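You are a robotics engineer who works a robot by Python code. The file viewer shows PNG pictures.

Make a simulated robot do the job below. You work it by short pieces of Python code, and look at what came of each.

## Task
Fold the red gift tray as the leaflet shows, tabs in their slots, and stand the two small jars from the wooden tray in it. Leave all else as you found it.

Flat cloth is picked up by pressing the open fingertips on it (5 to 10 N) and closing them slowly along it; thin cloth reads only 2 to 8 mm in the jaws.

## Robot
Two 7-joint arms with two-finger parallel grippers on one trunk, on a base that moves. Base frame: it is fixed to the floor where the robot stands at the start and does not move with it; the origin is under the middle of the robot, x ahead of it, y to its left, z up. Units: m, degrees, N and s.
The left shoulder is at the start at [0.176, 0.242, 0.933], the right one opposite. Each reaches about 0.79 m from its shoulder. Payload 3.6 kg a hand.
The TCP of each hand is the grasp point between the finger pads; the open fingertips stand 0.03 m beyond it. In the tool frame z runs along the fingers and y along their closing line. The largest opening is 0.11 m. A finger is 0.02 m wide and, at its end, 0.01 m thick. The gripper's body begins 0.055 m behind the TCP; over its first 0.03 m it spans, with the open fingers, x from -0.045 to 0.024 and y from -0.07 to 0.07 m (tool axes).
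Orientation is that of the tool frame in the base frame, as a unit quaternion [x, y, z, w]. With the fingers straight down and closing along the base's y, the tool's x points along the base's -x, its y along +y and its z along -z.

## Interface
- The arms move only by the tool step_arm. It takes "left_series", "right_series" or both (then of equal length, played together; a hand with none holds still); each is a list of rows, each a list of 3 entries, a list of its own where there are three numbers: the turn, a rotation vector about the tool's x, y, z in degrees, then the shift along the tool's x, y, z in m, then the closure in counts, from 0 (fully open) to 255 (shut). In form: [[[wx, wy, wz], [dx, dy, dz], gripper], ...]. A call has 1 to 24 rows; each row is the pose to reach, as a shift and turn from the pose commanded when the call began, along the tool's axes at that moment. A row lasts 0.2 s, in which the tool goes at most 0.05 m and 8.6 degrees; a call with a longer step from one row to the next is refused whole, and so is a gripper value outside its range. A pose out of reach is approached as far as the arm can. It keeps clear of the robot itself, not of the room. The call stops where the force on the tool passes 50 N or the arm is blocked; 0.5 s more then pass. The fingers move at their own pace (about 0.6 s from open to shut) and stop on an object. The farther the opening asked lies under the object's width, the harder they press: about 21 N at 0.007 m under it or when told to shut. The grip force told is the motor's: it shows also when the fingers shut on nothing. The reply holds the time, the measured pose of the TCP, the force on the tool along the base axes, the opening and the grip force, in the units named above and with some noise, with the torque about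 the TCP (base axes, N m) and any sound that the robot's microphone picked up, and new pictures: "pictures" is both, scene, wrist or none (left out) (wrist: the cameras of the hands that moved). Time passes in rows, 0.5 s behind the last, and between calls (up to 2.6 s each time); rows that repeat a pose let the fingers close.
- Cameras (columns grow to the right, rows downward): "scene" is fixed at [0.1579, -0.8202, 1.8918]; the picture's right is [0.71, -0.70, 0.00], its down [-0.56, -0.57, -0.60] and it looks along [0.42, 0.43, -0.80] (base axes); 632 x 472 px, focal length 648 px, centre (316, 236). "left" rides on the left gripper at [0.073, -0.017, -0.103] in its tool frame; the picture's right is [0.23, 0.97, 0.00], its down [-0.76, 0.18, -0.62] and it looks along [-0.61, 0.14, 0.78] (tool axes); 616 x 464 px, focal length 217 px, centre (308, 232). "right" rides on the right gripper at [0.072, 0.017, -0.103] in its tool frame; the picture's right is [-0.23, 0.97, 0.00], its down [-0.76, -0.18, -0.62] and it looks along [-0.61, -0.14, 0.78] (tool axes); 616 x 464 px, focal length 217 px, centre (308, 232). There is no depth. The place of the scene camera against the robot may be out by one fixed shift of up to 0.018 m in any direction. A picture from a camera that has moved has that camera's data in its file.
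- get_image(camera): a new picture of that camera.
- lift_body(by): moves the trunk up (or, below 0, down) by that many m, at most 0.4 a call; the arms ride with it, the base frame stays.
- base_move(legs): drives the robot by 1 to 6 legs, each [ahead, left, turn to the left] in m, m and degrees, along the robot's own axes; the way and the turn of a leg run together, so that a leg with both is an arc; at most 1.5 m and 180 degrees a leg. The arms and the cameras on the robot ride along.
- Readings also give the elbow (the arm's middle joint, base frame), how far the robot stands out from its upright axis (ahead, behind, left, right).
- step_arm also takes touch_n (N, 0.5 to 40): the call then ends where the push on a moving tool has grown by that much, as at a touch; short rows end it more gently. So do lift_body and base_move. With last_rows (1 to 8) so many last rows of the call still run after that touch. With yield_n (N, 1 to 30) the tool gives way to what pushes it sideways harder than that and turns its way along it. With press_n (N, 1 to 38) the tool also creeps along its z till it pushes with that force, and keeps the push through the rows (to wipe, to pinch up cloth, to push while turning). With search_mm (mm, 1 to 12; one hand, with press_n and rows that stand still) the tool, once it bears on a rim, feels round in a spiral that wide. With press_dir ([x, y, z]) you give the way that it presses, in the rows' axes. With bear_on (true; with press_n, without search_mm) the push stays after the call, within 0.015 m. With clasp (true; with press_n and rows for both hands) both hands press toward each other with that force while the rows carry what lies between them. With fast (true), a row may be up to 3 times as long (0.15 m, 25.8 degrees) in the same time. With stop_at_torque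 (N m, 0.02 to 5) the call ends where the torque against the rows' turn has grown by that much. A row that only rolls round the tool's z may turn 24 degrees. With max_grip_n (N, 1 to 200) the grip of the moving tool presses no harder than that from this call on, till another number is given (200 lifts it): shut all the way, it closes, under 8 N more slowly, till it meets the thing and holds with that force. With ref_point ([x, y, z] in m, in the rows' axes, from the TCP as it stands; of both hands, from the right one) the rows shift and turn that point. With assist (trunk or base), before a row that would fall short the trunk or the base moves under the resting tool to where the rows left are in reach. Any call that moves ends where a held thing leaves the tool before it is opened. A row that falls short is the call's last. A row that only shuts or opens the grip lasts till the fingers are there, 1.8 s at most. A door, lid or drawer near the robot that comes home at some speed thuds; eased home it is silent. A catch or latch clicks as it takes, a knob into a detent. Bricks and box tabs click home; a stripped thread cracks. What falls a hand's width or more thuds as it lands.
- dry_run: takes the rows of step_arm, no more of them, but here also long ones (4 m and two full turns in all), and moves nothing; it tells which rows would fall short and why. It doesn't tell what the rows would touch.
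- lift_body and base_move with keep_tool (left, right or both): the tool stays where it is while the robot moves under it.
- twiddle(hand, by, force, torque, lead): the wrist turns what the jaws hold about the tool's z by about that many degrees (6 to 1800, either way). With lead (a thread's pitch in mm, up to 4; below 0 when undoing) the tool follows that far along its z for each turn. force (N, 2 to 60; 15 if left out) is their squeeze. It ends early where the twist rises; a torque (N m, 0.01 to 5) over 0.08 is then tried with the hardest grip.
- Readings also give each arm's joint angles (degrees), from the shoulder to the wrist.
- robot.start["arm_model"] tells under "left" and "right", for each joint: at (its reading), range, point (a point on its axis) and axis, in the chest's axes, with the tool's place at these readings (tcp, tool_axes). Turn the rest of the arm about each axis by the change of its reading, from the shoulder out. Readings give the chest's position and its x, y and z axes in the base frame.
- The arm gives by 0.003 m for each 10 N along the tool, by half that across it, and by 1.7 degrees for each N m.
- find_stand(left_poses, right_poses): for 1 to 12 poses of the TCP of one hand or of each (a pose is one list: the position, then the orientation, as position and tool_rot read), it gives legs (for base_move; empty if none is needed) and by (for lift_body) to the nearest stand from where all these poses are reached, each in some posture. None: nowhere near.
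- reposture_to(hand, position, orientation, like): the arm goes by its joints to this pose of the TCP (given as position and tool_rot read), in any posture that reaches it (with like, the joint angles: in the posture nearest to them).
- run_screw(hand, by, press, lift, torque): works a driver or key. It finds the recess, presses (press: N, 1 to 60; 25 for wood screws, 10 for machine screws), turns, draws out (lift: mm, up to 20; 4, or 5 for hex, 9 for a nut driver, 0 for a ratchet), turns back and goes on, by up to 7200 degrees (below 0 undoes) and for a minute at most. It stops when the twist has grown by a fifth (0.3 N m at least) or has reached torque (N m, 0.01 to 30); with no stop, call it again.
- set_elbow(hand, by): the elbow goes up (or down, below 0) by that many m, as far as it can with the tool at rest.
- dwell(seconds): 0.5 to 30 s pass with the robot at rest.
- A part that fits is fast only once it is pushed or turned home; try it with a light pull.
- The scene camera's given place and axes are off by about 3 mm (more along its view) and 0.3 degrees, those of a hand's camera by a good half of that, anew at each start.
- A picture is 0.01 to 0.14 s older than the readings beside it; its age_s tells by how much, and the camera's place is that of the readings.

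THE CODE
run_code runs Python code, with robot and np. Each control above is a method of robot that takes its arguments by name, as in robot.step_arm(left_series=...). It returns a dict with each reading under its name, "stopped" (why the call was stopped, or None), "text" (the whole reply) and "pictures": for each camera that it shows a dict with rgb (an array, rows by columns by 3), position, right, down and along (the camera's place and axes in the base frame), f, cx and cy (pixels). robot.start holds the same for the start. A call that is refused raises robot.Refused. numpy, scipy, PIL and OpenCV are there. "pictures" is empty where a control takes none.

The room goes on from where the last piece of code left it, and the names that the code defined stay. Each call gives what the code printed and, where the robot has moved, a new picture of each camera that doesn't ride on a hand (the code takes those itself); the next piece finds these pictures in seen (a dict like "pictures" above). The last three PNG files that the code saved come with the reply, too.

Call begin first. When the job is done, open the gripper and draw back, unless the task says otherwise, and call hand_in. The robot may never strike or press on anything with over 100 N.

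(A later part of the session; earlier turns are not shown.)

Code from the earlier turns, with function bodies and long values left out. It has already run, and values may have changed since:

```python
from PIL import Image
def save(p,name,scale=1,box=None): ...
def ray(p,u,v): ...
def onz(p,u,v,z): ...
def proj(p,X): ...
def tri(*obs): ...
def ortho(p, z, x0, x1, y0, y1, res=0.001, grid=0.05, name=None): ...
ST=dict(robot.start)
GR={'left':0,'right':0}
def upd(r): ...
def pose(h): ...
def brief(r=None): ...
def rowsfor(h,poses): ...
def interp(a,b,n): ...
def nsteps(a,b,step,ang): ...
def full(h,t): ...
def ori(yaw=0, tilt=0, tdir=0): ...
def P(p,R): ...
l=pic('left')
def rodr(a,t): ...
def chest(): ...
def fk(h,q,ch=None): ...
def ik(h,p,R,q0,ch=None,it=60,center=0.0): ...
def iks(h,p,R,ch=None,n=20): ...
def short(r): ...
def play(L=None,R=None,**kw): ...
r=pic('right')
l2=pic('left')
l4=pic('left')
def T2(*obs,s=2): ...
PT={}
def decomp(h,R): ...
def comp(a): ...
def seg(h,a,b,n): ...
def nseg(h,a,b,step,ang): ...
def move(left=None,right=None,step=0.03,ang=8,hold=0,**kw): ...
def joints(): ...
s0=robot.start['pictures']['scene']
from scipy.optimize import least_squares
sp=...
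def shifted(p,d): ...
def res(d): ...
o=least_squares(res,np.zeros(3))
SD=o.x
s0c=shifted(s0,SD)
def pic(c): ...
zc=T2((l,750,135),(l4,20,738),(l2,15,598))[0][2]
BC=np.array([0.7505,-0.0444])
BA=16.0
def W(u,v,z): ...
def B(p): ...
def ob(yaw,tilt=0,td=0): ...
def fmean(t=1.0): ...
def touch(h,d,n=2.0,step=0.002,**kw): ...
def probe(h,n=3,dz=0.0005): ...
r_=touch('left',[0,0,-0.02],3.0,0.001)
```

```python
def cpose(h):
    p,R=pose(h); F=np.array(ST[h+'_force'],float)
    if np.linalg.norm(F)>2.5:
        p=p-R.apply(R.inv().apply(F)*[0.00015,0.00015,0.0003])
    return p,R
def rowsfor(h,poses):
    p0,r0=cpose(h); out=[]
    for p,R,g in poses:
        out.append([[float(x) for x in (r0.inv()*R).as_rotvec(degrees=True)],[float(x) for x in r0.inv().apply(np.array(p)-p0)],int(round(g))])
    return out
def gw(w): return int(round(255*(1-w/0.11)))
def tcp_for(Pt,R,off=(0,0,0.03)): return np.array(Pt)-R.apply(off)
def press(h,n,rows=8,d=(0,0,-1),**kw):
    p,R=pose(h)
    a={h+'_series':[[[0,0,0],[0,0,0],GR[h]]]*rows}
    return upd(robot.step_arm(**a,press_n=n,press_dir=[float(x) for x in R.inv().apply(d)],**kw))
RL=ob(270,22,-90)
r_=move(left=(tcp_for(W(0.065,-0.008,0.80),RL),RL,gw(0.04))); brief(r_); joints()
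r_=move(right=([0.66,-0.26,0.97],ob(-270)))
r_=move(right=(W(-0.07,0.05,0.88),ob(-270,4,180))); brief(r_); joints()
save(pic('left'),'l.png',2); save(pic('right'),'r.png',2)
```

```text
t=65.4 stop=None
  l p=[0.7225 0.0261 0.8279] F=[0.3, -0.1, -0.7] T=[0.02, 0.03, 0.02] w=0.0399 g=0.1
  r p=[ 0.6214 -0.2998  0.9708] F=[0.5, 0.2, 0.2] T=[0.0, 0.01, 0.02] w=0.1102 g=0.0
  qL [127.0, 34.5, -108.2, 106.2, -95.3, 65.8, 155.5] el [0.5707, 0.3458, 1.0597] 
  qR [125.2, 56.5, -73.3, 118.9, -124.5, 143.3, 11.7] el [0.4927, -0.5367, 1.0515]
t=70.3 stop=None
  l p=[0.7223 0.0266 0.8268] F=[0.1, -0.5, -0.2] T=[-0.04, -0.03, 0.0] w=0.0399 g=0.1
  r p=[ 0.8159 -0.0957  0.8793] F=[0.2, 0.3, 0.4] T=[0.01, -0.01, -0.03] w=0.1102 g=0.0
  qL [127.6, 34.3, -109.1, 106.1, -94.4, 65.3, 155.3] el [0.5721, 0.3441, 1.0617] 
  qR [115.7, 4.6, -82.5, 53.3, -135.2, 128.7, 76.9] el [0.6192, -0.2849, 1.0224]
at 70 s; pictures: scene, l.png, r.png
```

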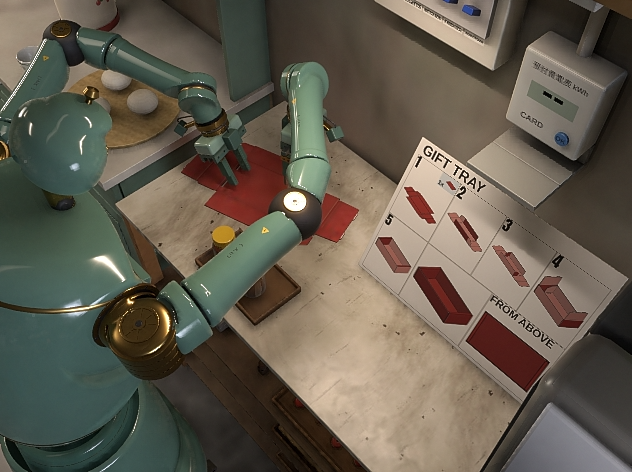

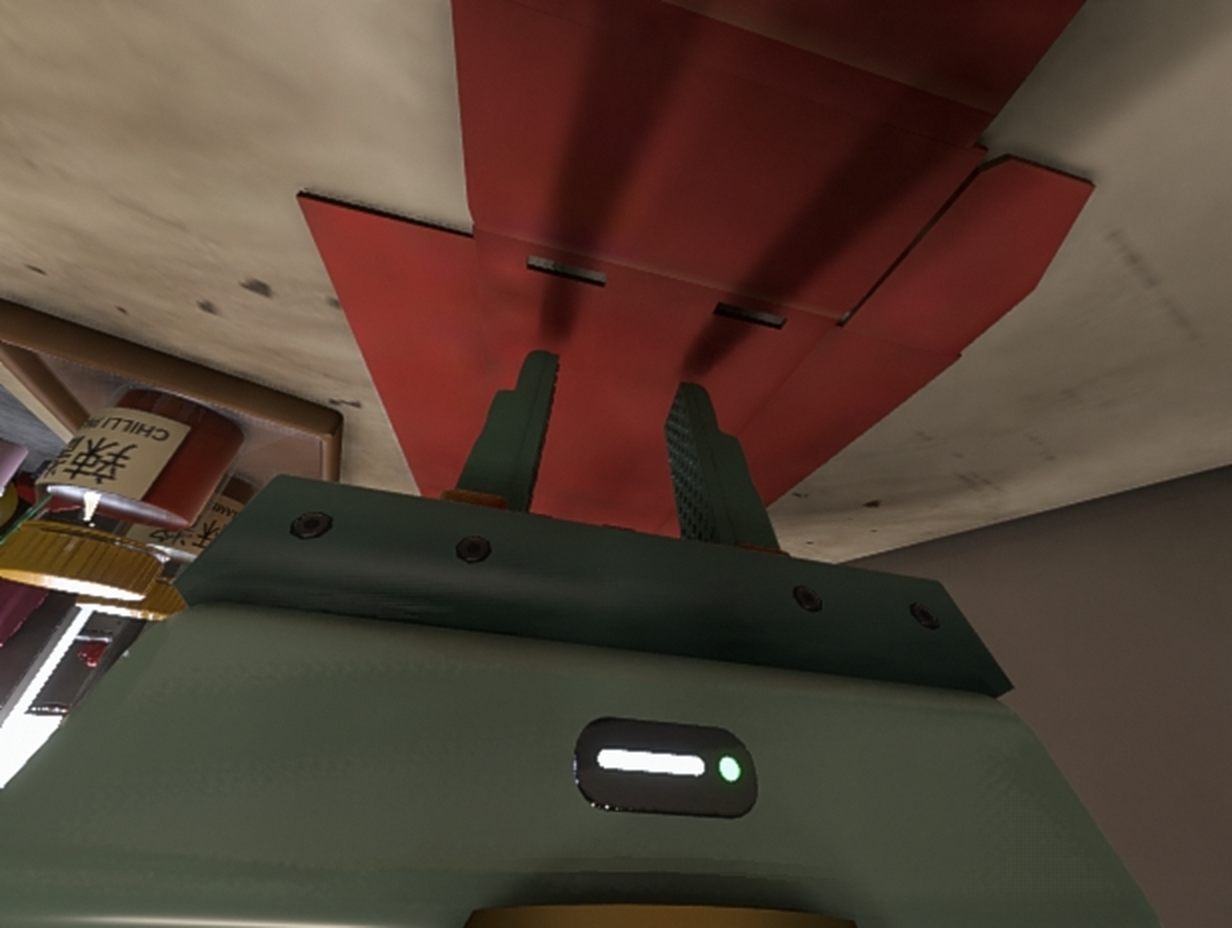

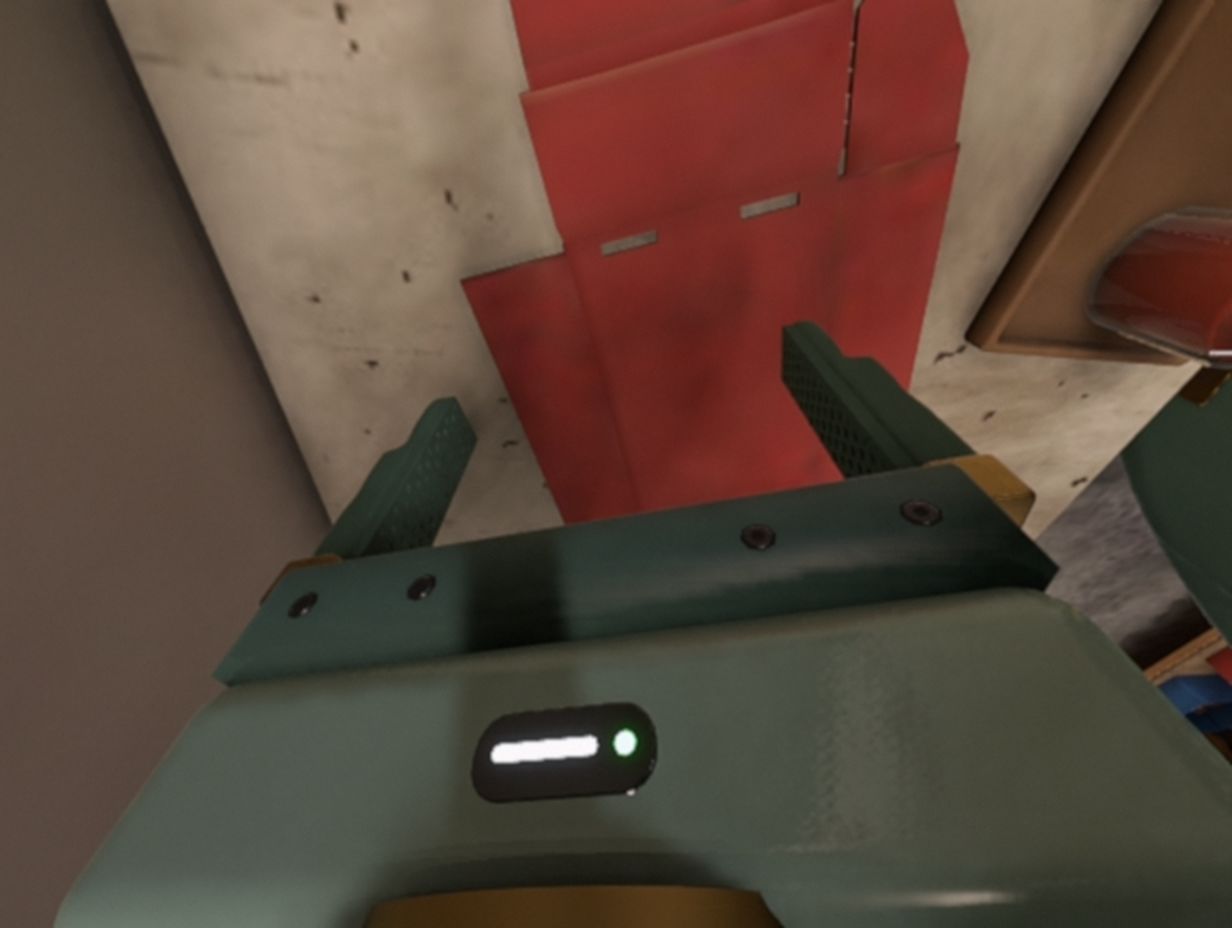

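```python
move(left=(tcp_for(W(0.065,-0.008,0.792),RL),RL))
r_=touch('left',[0,0,-0.012],3.0,0.001); brief(r_)
r_=press('left',16,10,bear_on=True); brief(r_)
RR=ob(-270,4,180); OB=(0,-0.055,0.03)
r_=move(right=(tcp_for(W(-0.03,0.110,0.80),RR,OB),RR)); 
r_=move(right=(tcp_for(W(-0.03,0.110,0.788),RR,OB),RR)); brief(r_)
r_=touch('right',[0,0,-0.012],3.0,0.001); brief(r_); joints()
def tip(h,off): p,R=pose(h); return B(p+R.apply(off))
print(tip('right',OB))
save(pic('right'),'r.png',3,(100,80,450,300))
```

```text
t=72.9 stop=stopped in row 8 (left hand): the force on the tool changed by as much as was asked; the commanded pose now lies on the row's line, as far along as the tool got
  l p=[0.7212 0.026  0.8149] F=[-0.5, 0.0, 0.5] T=[0.0, 0.02, -0.01] w=0.0399 g=0.0
  r p=[ 0.8161 -0.0958  0.8795] F=[0.8, -0.3, -0.5] T=[-0.01, -0.04, 0.0] w=0.1102 g=0.1
t=75.0 stop=None
  l p=[0.7213 0.0259 0.8134] F=[0.9, 0.8, 16.2] T=[-0.05, 0.08, 0.01] w=0.0399 g=0.0
  r p=[ 0.8157 -0.0957  0.8782] F=[-0.9, 0.0, 0.1] T=[-0.03, -0.01, 0.02] w=0.1102 g=0.1
t=77.3 stop=None
  l p=[0.7213 0.0259 0.8134] F=[0.9, 0.9, 15.3] T=[-0.09, 0.07, 0.0] w=0.0399 g=0.0
  r p=[ 0.8164 -0.0578  0.8224] F=[0.3, 0.1, 0.7] T=[0.04, 0.0, 0.04] w=0.1102 g=0.1
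t=80.0 stop=stopped in row 11 (right hand): the force on the tool changed by as much as was asked; the commanded pose now lies on the row's line, as far along as the tool got
  l p=[0.7212 0.0259 0.8134] F=[1.5, 0.3, 15.7] T=[-0.03, 0.07, 0.03] w=0.0399 g=0.1
  r p=[ 0.8151 -0.0584  0.8151] F=[0.0, -0.3, 0.3] T=[0.0, -0.06, 0.0] w=0.1102 g=0.1
  qL [125.7, 34.6, -109.4, 106.5, -96.0, 63.2, 156.4] el [0.5719, 0.3464, 1.0562] 
  qR [108.6, -1.6, -81.8, 48.2, -137.0, 121.0, 82.5] el [0.6173, -0.2526, 0.9851]
[-0.0318  0.1112  0.7816]
at 80 s; pictures: scene, r.png
```

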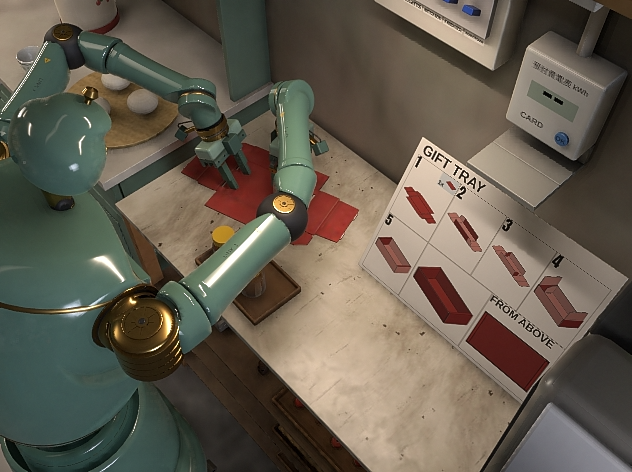

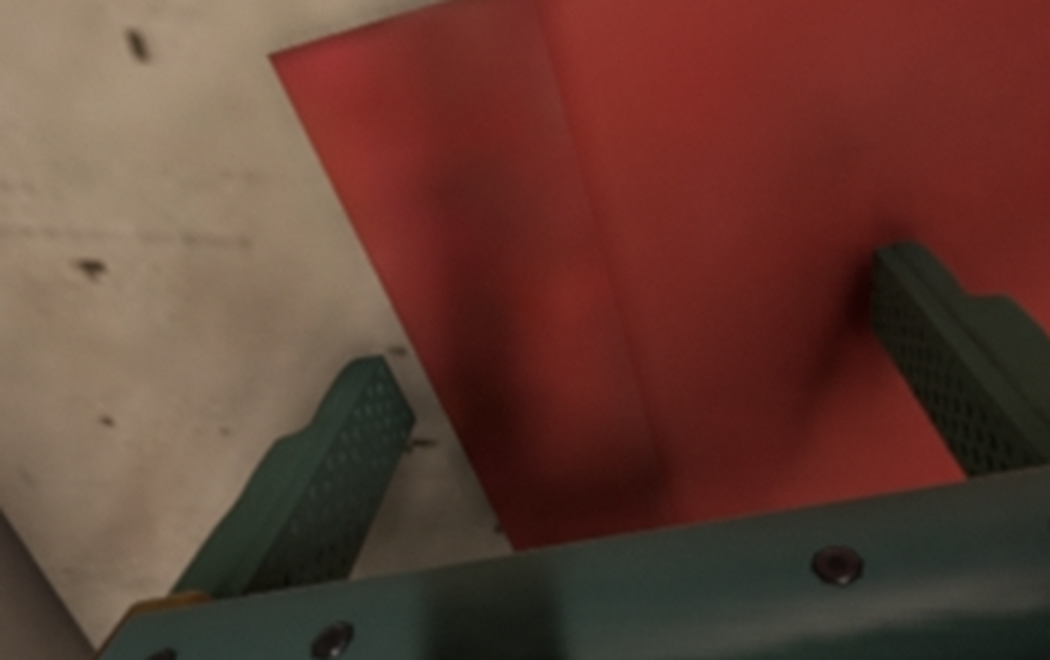

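```python
def Bv(F):
    a=np.radians(BA); return np.array([-F[0]*np.sin(a)+F[1]*np.cos(a),F[0]*np.cos(a)+F[1]*np.sin(a),F[2]]).round(1)
def Wv(u,v,z): return W(u,v,z)-W(0,0,0)
def rel(h,d,n=1,hold=3,dR=None,**kw):
    # shift d (world) from the commanded pose
    p,R=pose(h); dd=R.inv().apply(d)
    rows=[[[0,0,0],[float(x) for x in dd*min(1,(i+1)/n)],GR[h]] for i in range(n+hold)]
    return upd(robot.step_arm(**{h+'_series':rows},**kw))
r_=rel('right',Wv(0,-0.004,0),2); print(tip('right',OB),Bv(r_['right_force']),Bv(r_['left_force']))
for i in range(8):
    r_=rel('right',Wv(0,-0.001,0),1); print(tip('right',OB),Bv(r_['right_force']),Bv(r_['left_force']))
    if Bv(r_['right_force'])[1]>4.5: break
save(pic('right'),'r.png',3,(100,80,450,300))
```

```text
[-0.0305  0.1061  0.7801] [-0.2 -1.  -0.2] [-0.   2.6 15.7]
[-0.0305  0.1051  0.7818] [-0.2 -0.6  0.3] [ 1.3  1.9 16.2]
[-0.0302  0.105   0.7818] [-0.2  0.7  0.4] [ 0.3  1.2 16.6]
[-0.0314  0.105   0.7801] [ 1.2 -0.3 -0.1] [-0.1  1.1 16. ]
[-0.0303  0.1053  0.7811] [-0.4  3.1  0.6] [ 0.7  0.3 16.3]
[-0.0303  0.1051  0.7808] [-2.   4.   0.7] [ 0.5  0.1 15.2]
[-0.0309  0.1024  0.782 ] [-0.1  3.8  0.3] [ 0.5 -0.2 15.4]
[-0.0302  0.1022  0.7807] [-0.5  5.   0.8] [ 0.7 -0.1 15.4]
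at 87 s; pictures: scene, r.png
```

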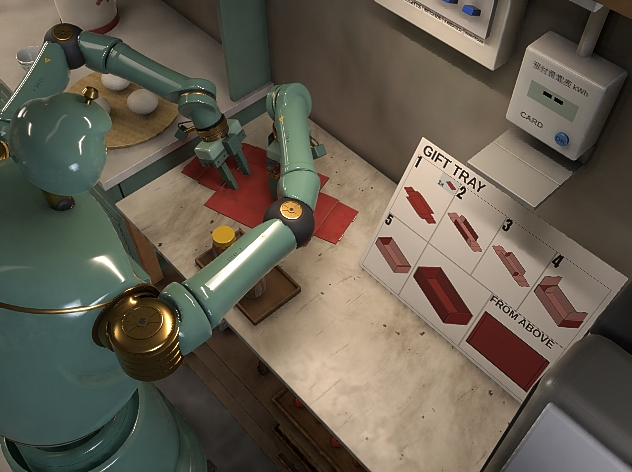

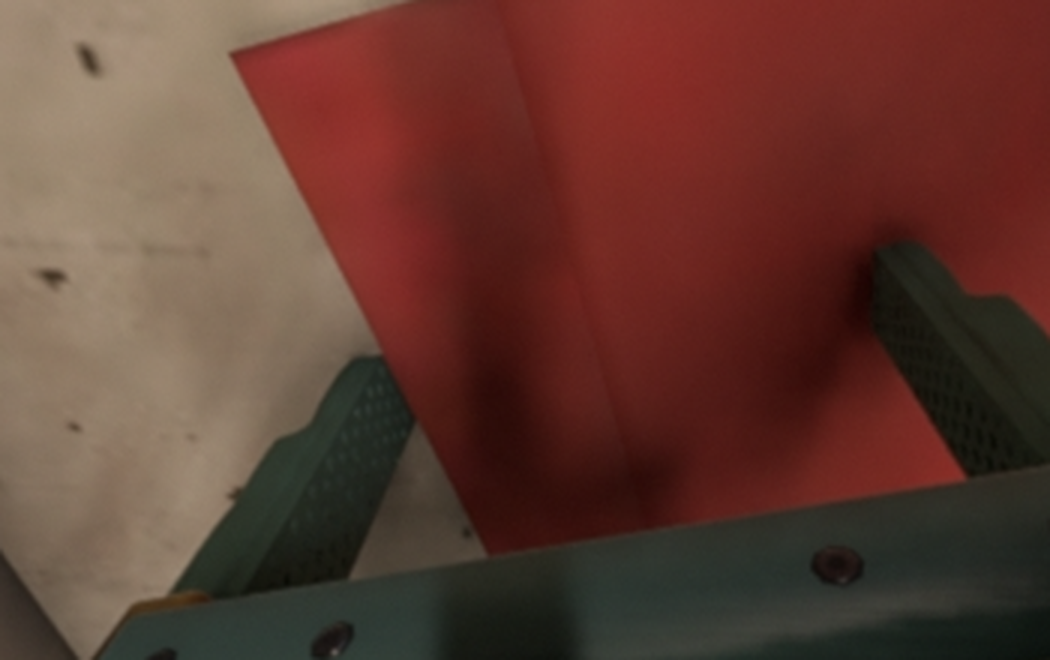

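```python
def relpath(h,ds,hold=2,**kw):
    p,R=pose(h)
    rows=[[[0,0,0],[float(x) for x in R.inv().apply(d)],GR[h]] for d in list(ds)+[ds[-1]]*hold]
    return upd(robot.step_arm(**{h+'_series':rows},**kw))
L=0.049
ds=[Wv(0,-L*(1-np.cos(a))-0.001*min(1,a/0.3),L*np.sin(a)) for a in np.radians(np.linspace(2,30,15))]
r_=relpath('right',ds); print(tip('right',OB),Bv(r_['right_force']),Bv(r_['left_force'])); brief(r_)
save(pic('right'),'r.png',2); save(pic('left'),'l.png',2)
```

```text
[-0.0309  0.0926  0.8051] [-0.2 -0.2 -0.1] [ 1.1 -0.2 16. ]
t=90.9 stop=None
  l p=[0.7203 0.0264 0.8142] F=[-0.5, 1.0, 16.0] T=[-0.02, 0.1, -0.14] w=0.0399 g=0.1
  r p=[ 0.797  -0.0629  0.8385] F=[-0.1, -0.2, -0.1] T=[0.01, 0.0, -0.04] w=0.1102 g=0.0
at 91 s; pictures: scene, r.png, l.png
```

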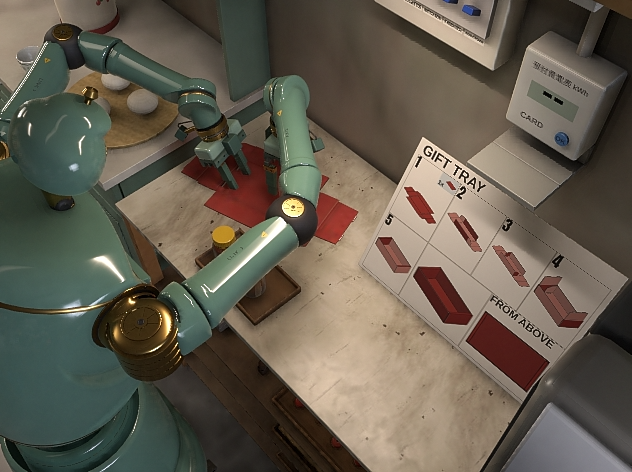

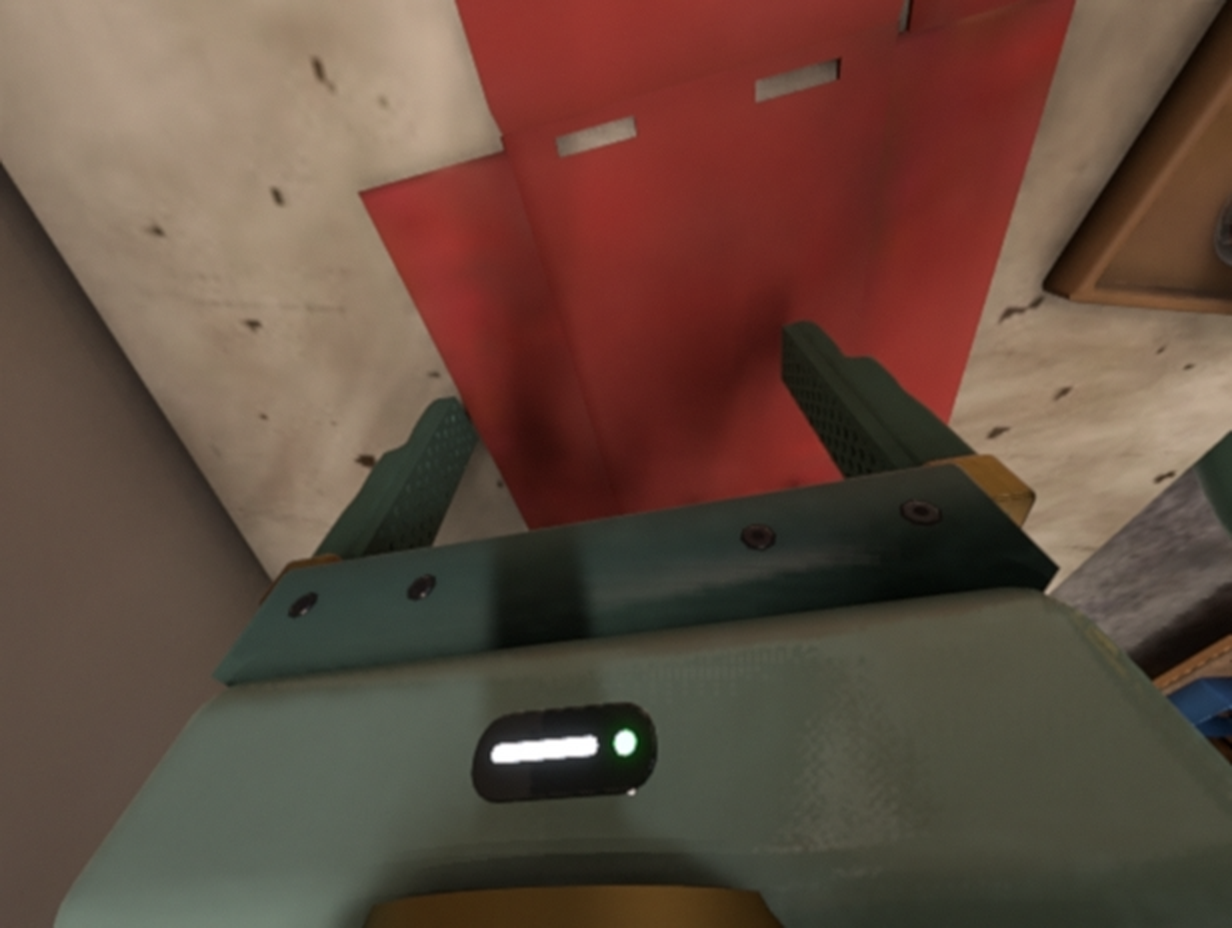

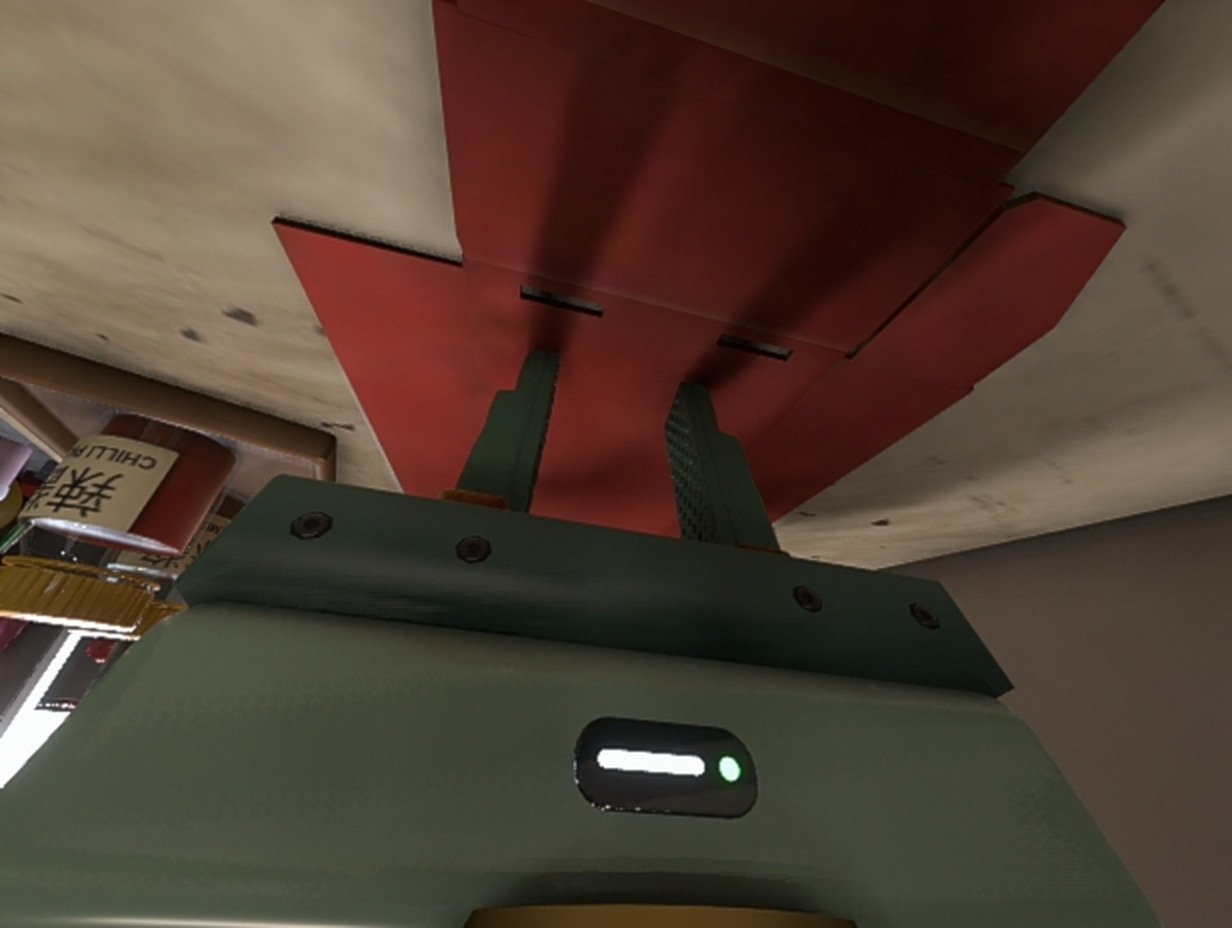

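```python
r=pic('right')
for nm,uv in(('corner',(360,192)),('basec',(502,152)),('slotF',(596,136)),('slotN',(797,80))): print(nm,B(onz(r,uv[0]/2,uv[1]/2,0.7825)))
move(right=(tcp_for(W(-0.03,0.112,0.805),RR,OB),RR))
move(right=(tcp_for(W(-0.03,0.109,0.787),RR,OB),RR))
r_=touch('right',[0,0,-0.012],3.0,0.001); print(tip('right',OB))
r_=rel('right',Wv(0,0,-0.001),1); print(tip('right',OB),Bv(r_['right_force']))
for i in range(12):
    r_=rel('right',Wv(0,-0.0015,0),1); print(tip('right',OB),Bv(r_['right_force']),Bv(r_['left_force']))
    if Bv(r_['right_force'])[1]>7: break
ims=[]
def crop(c,box,s=3):
    im=Image.fromarray(pic(c)['rgb']).crop(box); return np.array(im.resize((im.width*s,im.height*s),Image.LANCZOS))
ims.append(crop('right',(150,70,330,270),2))
for i in range(5):
    r_=rel('right',Wv(0,-0.0003,0.002),2); print('up',tip('right',OB),Bv(r_['right_force']),Bv(r_['left_force']))
    ims.append(crop('right',(150,70,330,270),2))
Image.fromarray(np.vstack([np.hstack(ims[:3]),np.hstack(ims[3:])])).save('m.png')
```

```text
corner [-0.1041  0.1004  0.7825]
basec [-0.1034  0.0544  0.7825]
slotF [-0.1005  0.0261  0.7825]
slotN [-0.0995 -0.0331  0.7825]
[-0.0284  0.108   0.7805]
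[-0.0283  0.108   0.7805] [ 0.1 -0.2  1.5]
[-0.0285  0.1076  0.7804] [0.1 1.6 2. ] [ 0.9 -0.2 15.8]
[-0.0291  0.1076  0.781 ] [-0.1  2.6  2.6] [ 0.4 -0.4 16.8]
[-0.0283  0.105   0.7795] [-0.6  2.1  2.1] [ 0.7  0.1 15.9]
[-0.0288  0.1036  0.7803] [0.9 1.9 2.3] [ 0.9 -0.2 16. ]
[-0.0291  0.1018  0.7795] [0.5 3.6 2.7] [ 1.   1.4 16.2]
[-0.0285  0.1007  0.7818] [0.  5.  2.4] [ 0.6 -0.2 16.1]
[-0.0287  0.1006  0.7818] [1.  6.5 2. ] [ 0.  -0.7 17.4]
[-0.0302  0.099   0.7797] [-1.3  5.   2.8] [ 0.9 -2.3 16.6]
[-0.0315  0.0988  0.781 ] [-0.7  8.4  1.8] [ 0.7 -3.3 16.3]
up [-0.0319  0.0976  0.7806] [-2.9  7.  -0.1] [ 2.3 -6.1 14.8]
up [-0.0329  0.0966  0.7822] [-2.1  6.5 -1.1] [ 2.2 -6.2 14.5]
up [-0.0294  0.0936  0.7858] [ 0.6  0.6 -0.2] [-0.1 -2.8 16.6]
up [-0.0286  0.094   0.787 ] [-0.3  1.2 -0.3] [ 0.7 -3.3 16.3]
up [-0.0302  0.0936  0.79  ] [ 0.8 -0.1 -0.3] [ 0.5 -3.  16.1]
at 109 s; pictures: scene, m.png
```

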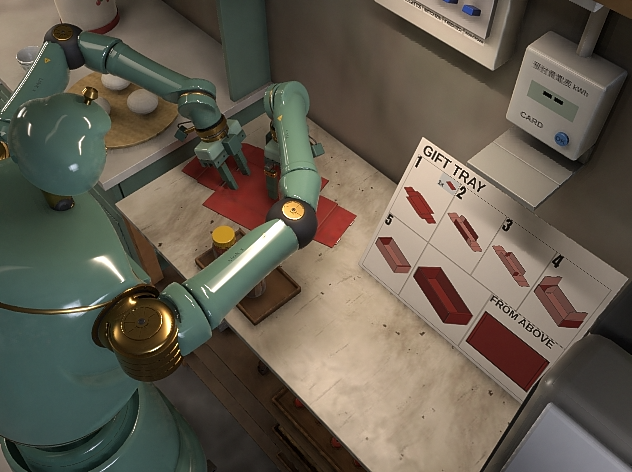

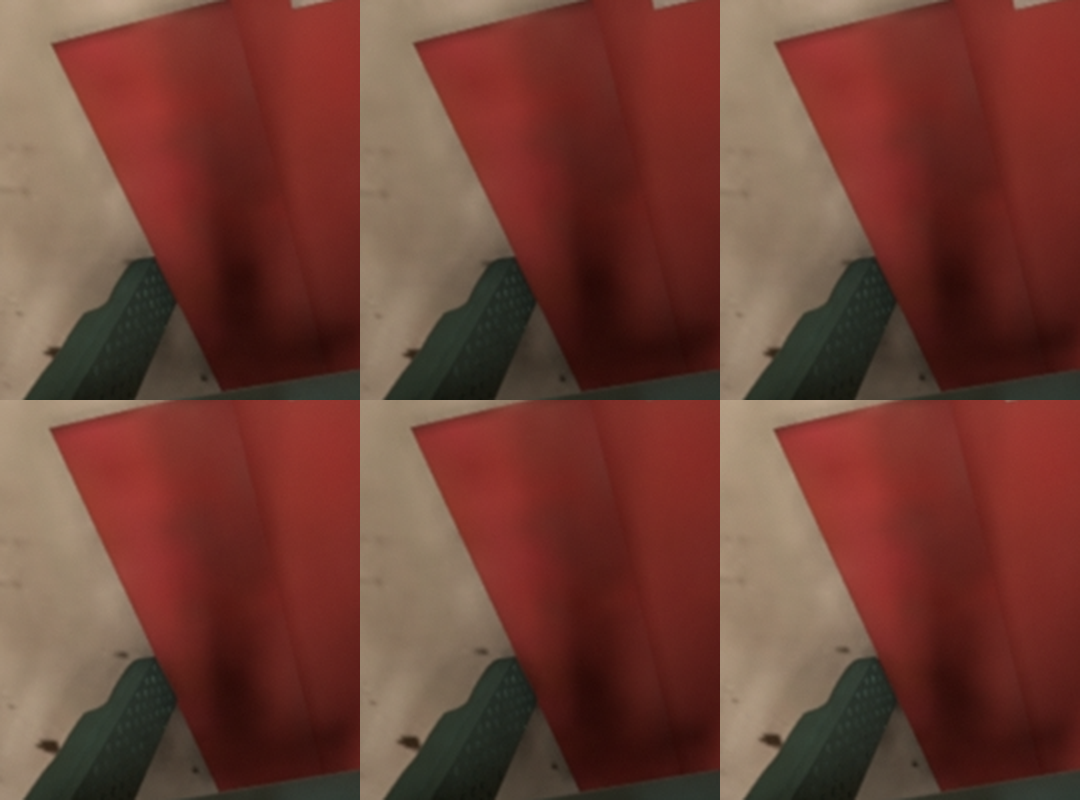

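```python
r=pic('right'); l=pic('left'); s=pic('scene')
save(r,'r.png',2); save(l,'l.png',2); save(s,'s.png',6,(170,130,370,270))
```

```text
at 109 s; pictures: r.png, l.png, s.png
```

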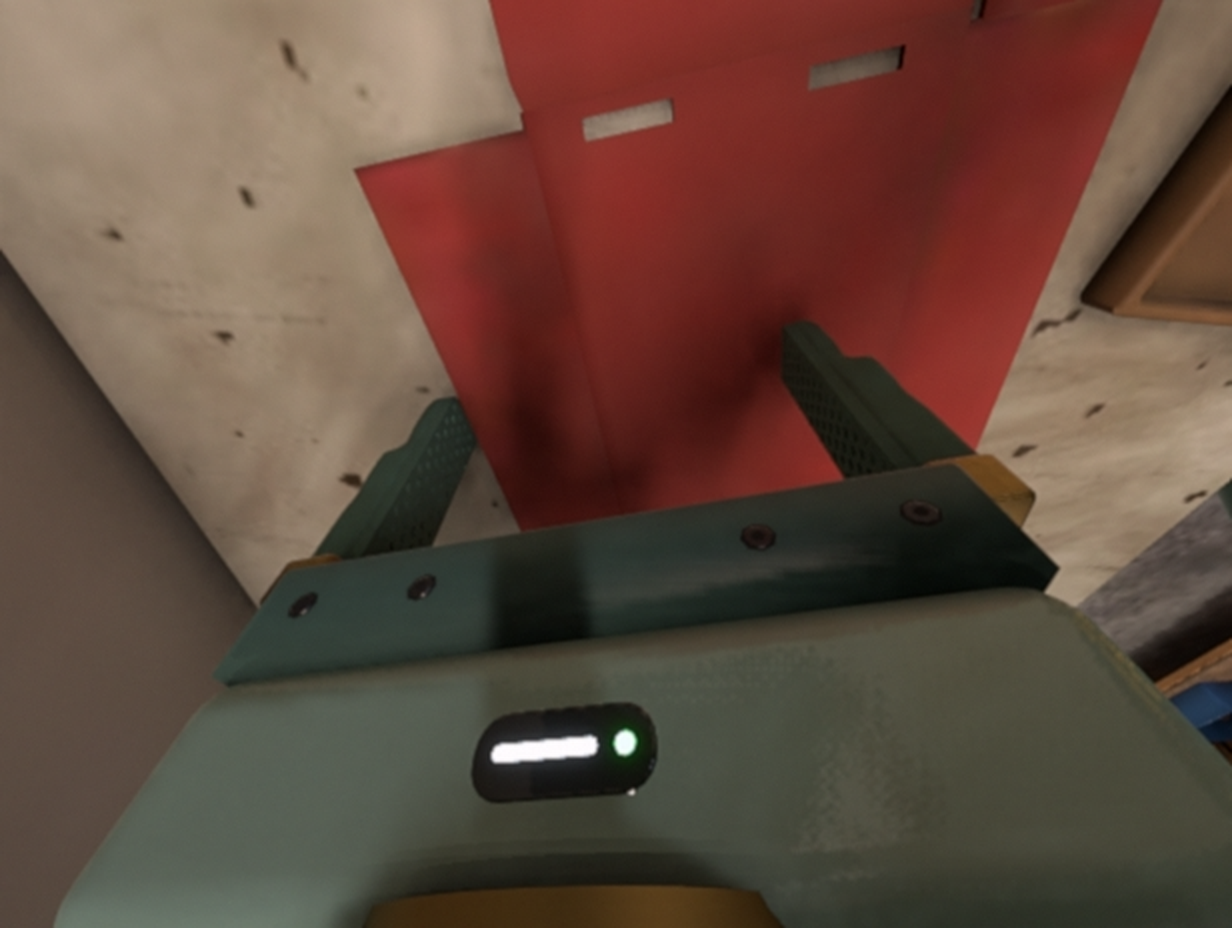

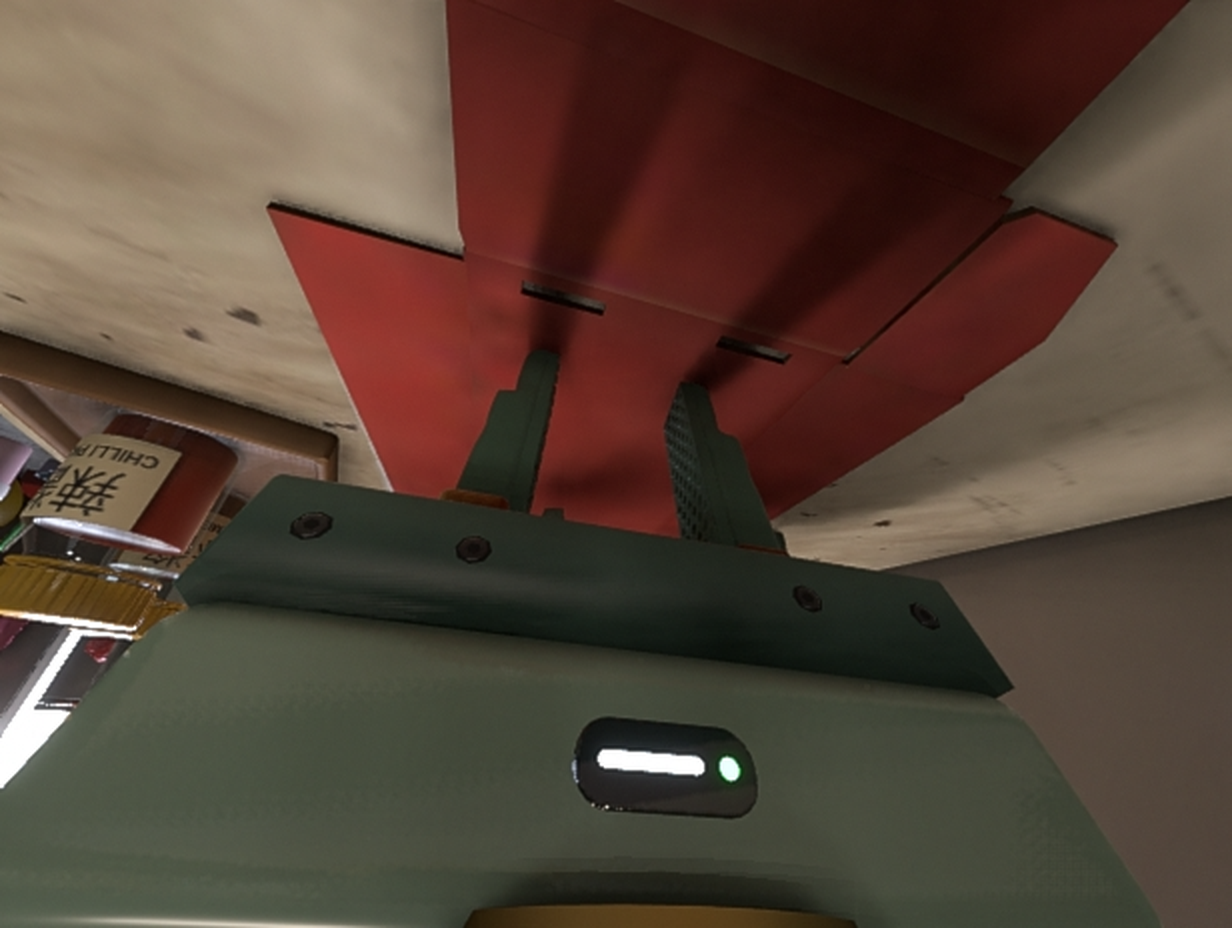

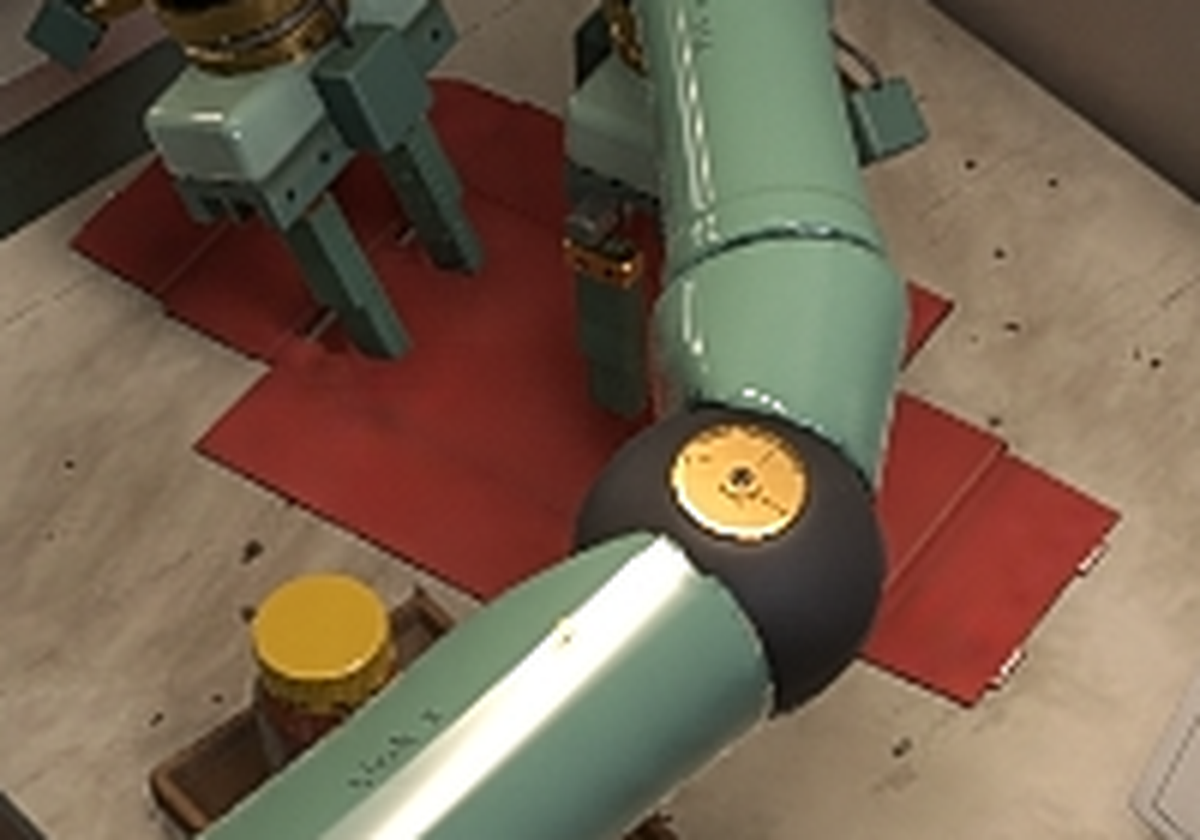

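```python
ims=[]
for dv,dz in((-0.002,0.003),(-0.002,0.003),(-0.003,0.004),(-0.004,0.004),(-0.005,0.004),(-0.006,0.004)):
    r_=rel('right',Wv(0,dv,dz),3); print('up',tip('right',OB),Bv(r_['right_force']),Bv(r_['left_force']))
    ims.append(crop('right',(130,50,330,270),2))
Image.fromarray(np.vstack([np.hstack(ims[:3]),np.hstack(ims[3:])])).save('m.png')
save(pic('left'),'l.png',1.5)
```

```text
up [-0.0284  0.0905  0.7928] [-0.8 -1.3 -0.6] [ 0.6 -3.2 16.3]
up [-0.0295  0.0894  0.7957] [ 0.8 -0.3  0.8] [ 0.  -2.6 15.1]
up [-0.0289  0.0877  0.801 ] [-0.2 -1.  -0.9] [-0.3 -3.6 15.8]
up [-0.0287  0.0828  0.8035] [ 0.4  0.  -0.2] [ 0.1 -3.3 15.1]
up [-0.0298  0.0779  0.8081] [-0.5 -0.  -0.9] [-0.1 -3.9 15.7]
up [-0.0306  0.0725  0.8115] [ 0.4 -0.2 -0.6] [ 0.9 -2.8 16.4]
at 117 s; pictures: scene, m.png, l.png
```

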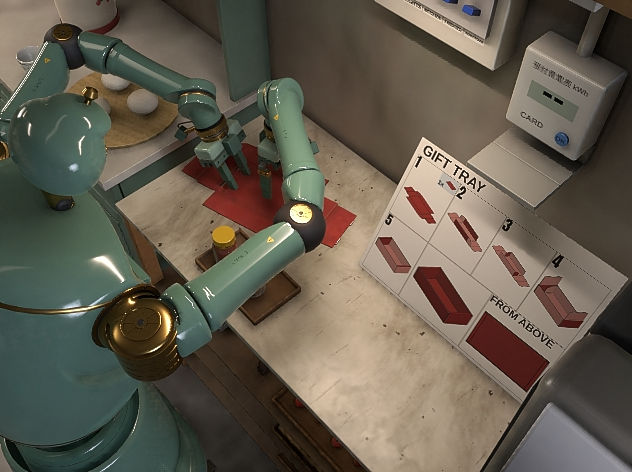

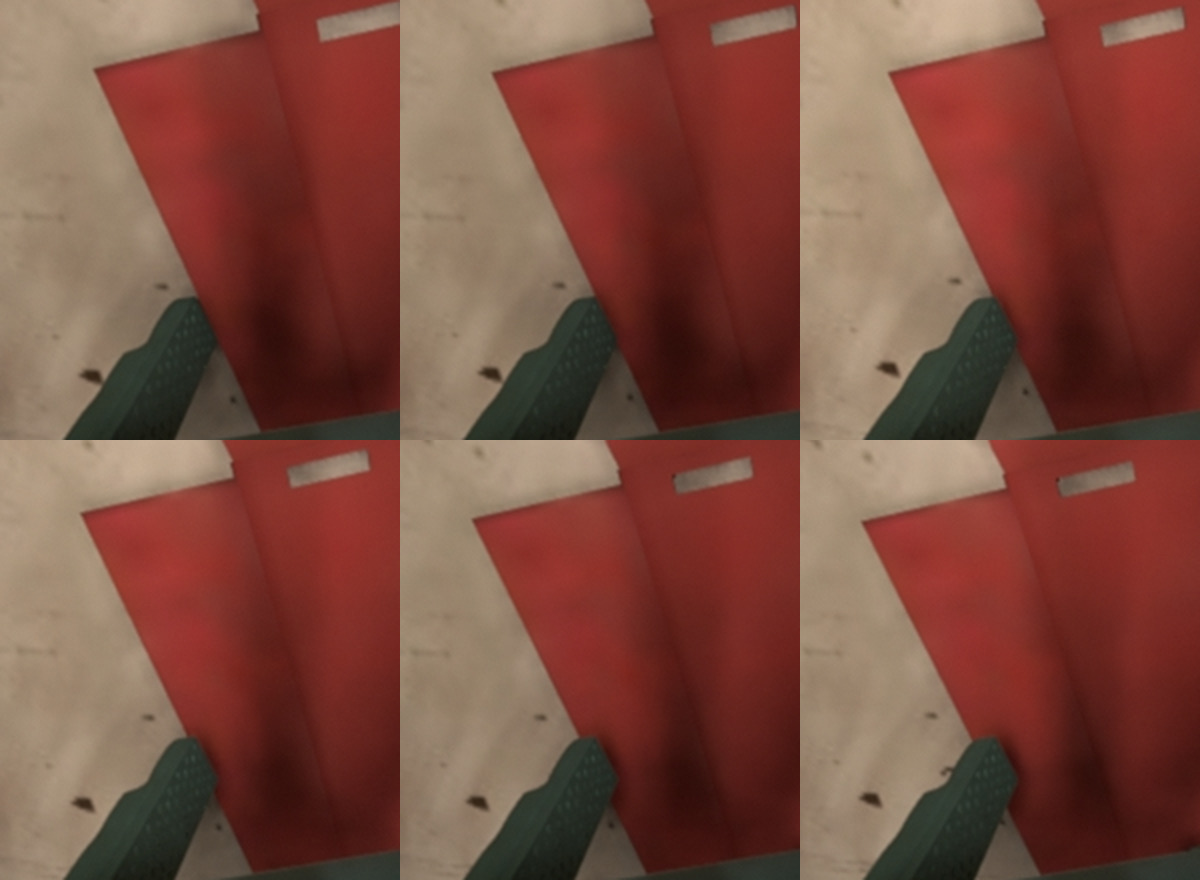

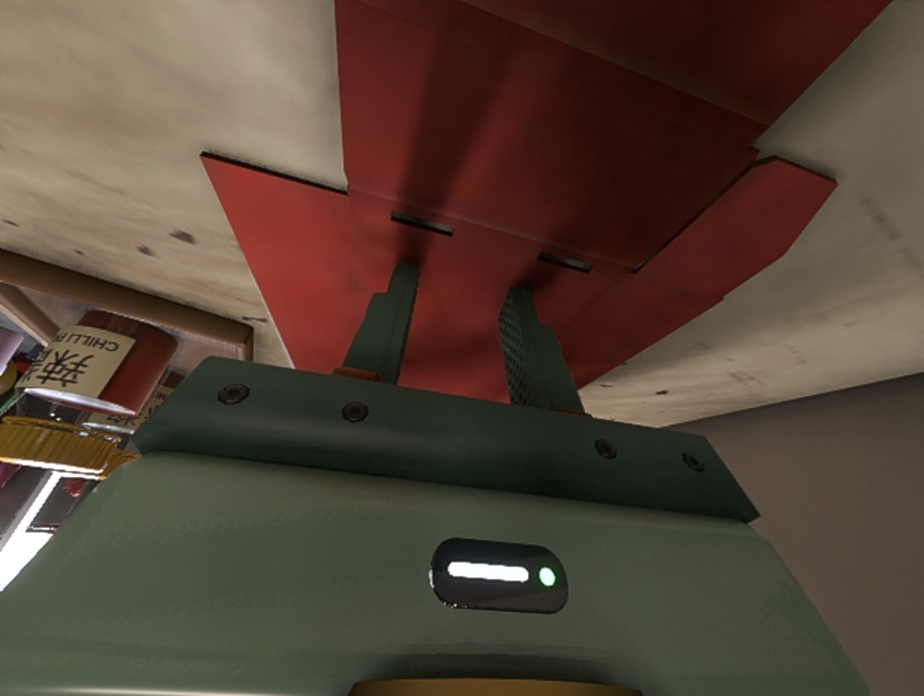

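```python
r=pic('right'); l=pic('left')
def fitblank(obs,z=0.7825):
    # obs: (pic,u,v,(bu,bv)) at 2x; sets BC,BA
    global BC,BA
    X=np.array([onz(p,u/2,v/2,z)[:2] for p,u,v,b in obs]); Bq=np.array([b for *_,b in obs])
    def f(a):
        t=np.radians(a[2]); return (np.c_[a[0]-Bq[:,0]*np.sin(t)+Bq[:,1]*np.cos(t),a[1]+Bq[:,0]*np.cos(t)+Bq[:,1]*np.sin(t)]-X).ravel()
    o=least_squares(f,[BC[0],BC[1],BA]); BC=o.x[:2]; BA=o.x[2]; print('blank',o.x,'res',np.abs(o.fun).max())
fitblank([(l,268,207,(0.0995,-0.1042)),(l,563,298,(0.0968,-0.0296)),(l,753,350,(0.0968,0.0296)),(s,170*2+1119/3,130*2+515/3,(-0.2045,0.0506)),(s,170*2+972/3,130*2+705/3,(-0.2045,-0.0506)),(s,170*2+72/3,130*2+245/3,(0.2045,-0.0506))])
RR=ob(-270,2.5,180)
move(right=(tcp_for(W(-0.01,0.112,0.81),RR,OB),RR))
r_=move(right=(tcp_for(W(-0.01,0.109,0.787),RR,OB),RR)); brief(r_)
r_=touch('right',[0,0,-0.012],3.0,0.001); print(tip('right',OB))
r_=rel('right',Wv(0,0,-0.0005),1); print(tip('right',OB),Bv(r_['right_force']))
for i in range(12):
    r_=rel('right',Wv(0,-0.001,0),1,hold=5); print(tip('right',OB),Bv(r_['right_force']),Bv(r_['left_force']))
    if Bv(r_['right_force'])[1]>4.5: break
ims=[crop('left',(400,70,580,220),2)]
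for i in range(7):
    r_=rel('right',Wv(0,-0.0001,0.0008),1,hold=8); print('up',tip('right',OB),Bv(r_['right_force']),Bv(r_['left_force']))
    ims.append(crop('left',(400,70,580,220),2))
Image.fromarray(np.vstack([np.hstack(ims[:4]),np.hstack(ims[4:])])).save('m.png')
```

```text
blank [ 0.7443 -0.0465 13.2697] res 0.002006944703399516
t=118.1 stop=None
  l p=[0.7192 0.026  0.8131] F=[-2.3, -1.2, 15.5] T=[-0.06, 0.13, -0.06] w=0.0397 g=0.0
  r p=[ 0.8036 -0.0436  0.8187] F=[-0.4, -0.9, 0.9] T=[-0.02, 0.02, -0.02] w=0.1102 g=0.1
[-0.0097  0.1102  0.7798]
[-0.0096  0.1103  0.7799] [0.1 0.1 0. ]
[-0.0095  0.1101  0.7798] [0.3 1.  0.2] [ 0.7 -1.8 15.9]
[-0.0106  0.1088  0.7803] [ 0.3 -0.4  0.2] [-0.8 -3.7 15.7]
[-0.0119  0.1076  0.7805] [1.1 1.4 0.7] [-0.1 -2.  15.3]
[-0.0108  0.1073  0.7813] [0.1 0.8 0.5] [ 0.4 -2.4 16.5]
[-0.0093  0.1063  0.7811] [-0.1  0.7 -0.3] [ 0.1 -2.3 15.2]
[-0.0109  0.1056  0.7803] [-1.1 -0.3 -0.4] [ 0.1 -2.  16. ]
[-0.0107  0.1054  0.78  ] [0.1 0.3 1.9] [-0.4 -3.1 16.5]
[-0.0106  0.1026  0.7797] [ 0.5  1.9 -0.3] [ 1.  -3.1 15.8]
[-0.0106  0.1023  0.7797] [-0.1  4.9 -0.6] [ 0.4 -2.7 17. ]
up [-0.0108  0.1022  0.7797] [-0.8  4.7 -0.3] [ 0.6 -3.1 16.4]
up [-0.0111  0.103   0.7824] [ 1.3  3.3 -2. ] [ 0.4 -4.3 15.6]
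up [-0.0114  0.1033  0.7807] [ 0.1  5.6 -2.2] [-0.  -3.8 16.8]
up [-0.0106  0.103   0.7822] [-0.1  3.  -1.2] [ 1.  -3.1 16.4]
up [-0.0109  0.1019  0.7849] [-0.8  0.3  0.3] [ 0.4 -2.6 16. ]
up [-0.0109  0.1012  0.7852] [-0.2  1.1  0. ] [ 0.1 -2.7 15.6]
up [-0.0104  0.1007  0.7864] [-0.2 -0.3 -0.4] [-0.3 -2.8 16.3]
at 146 s; pictures: scene, m.png
```

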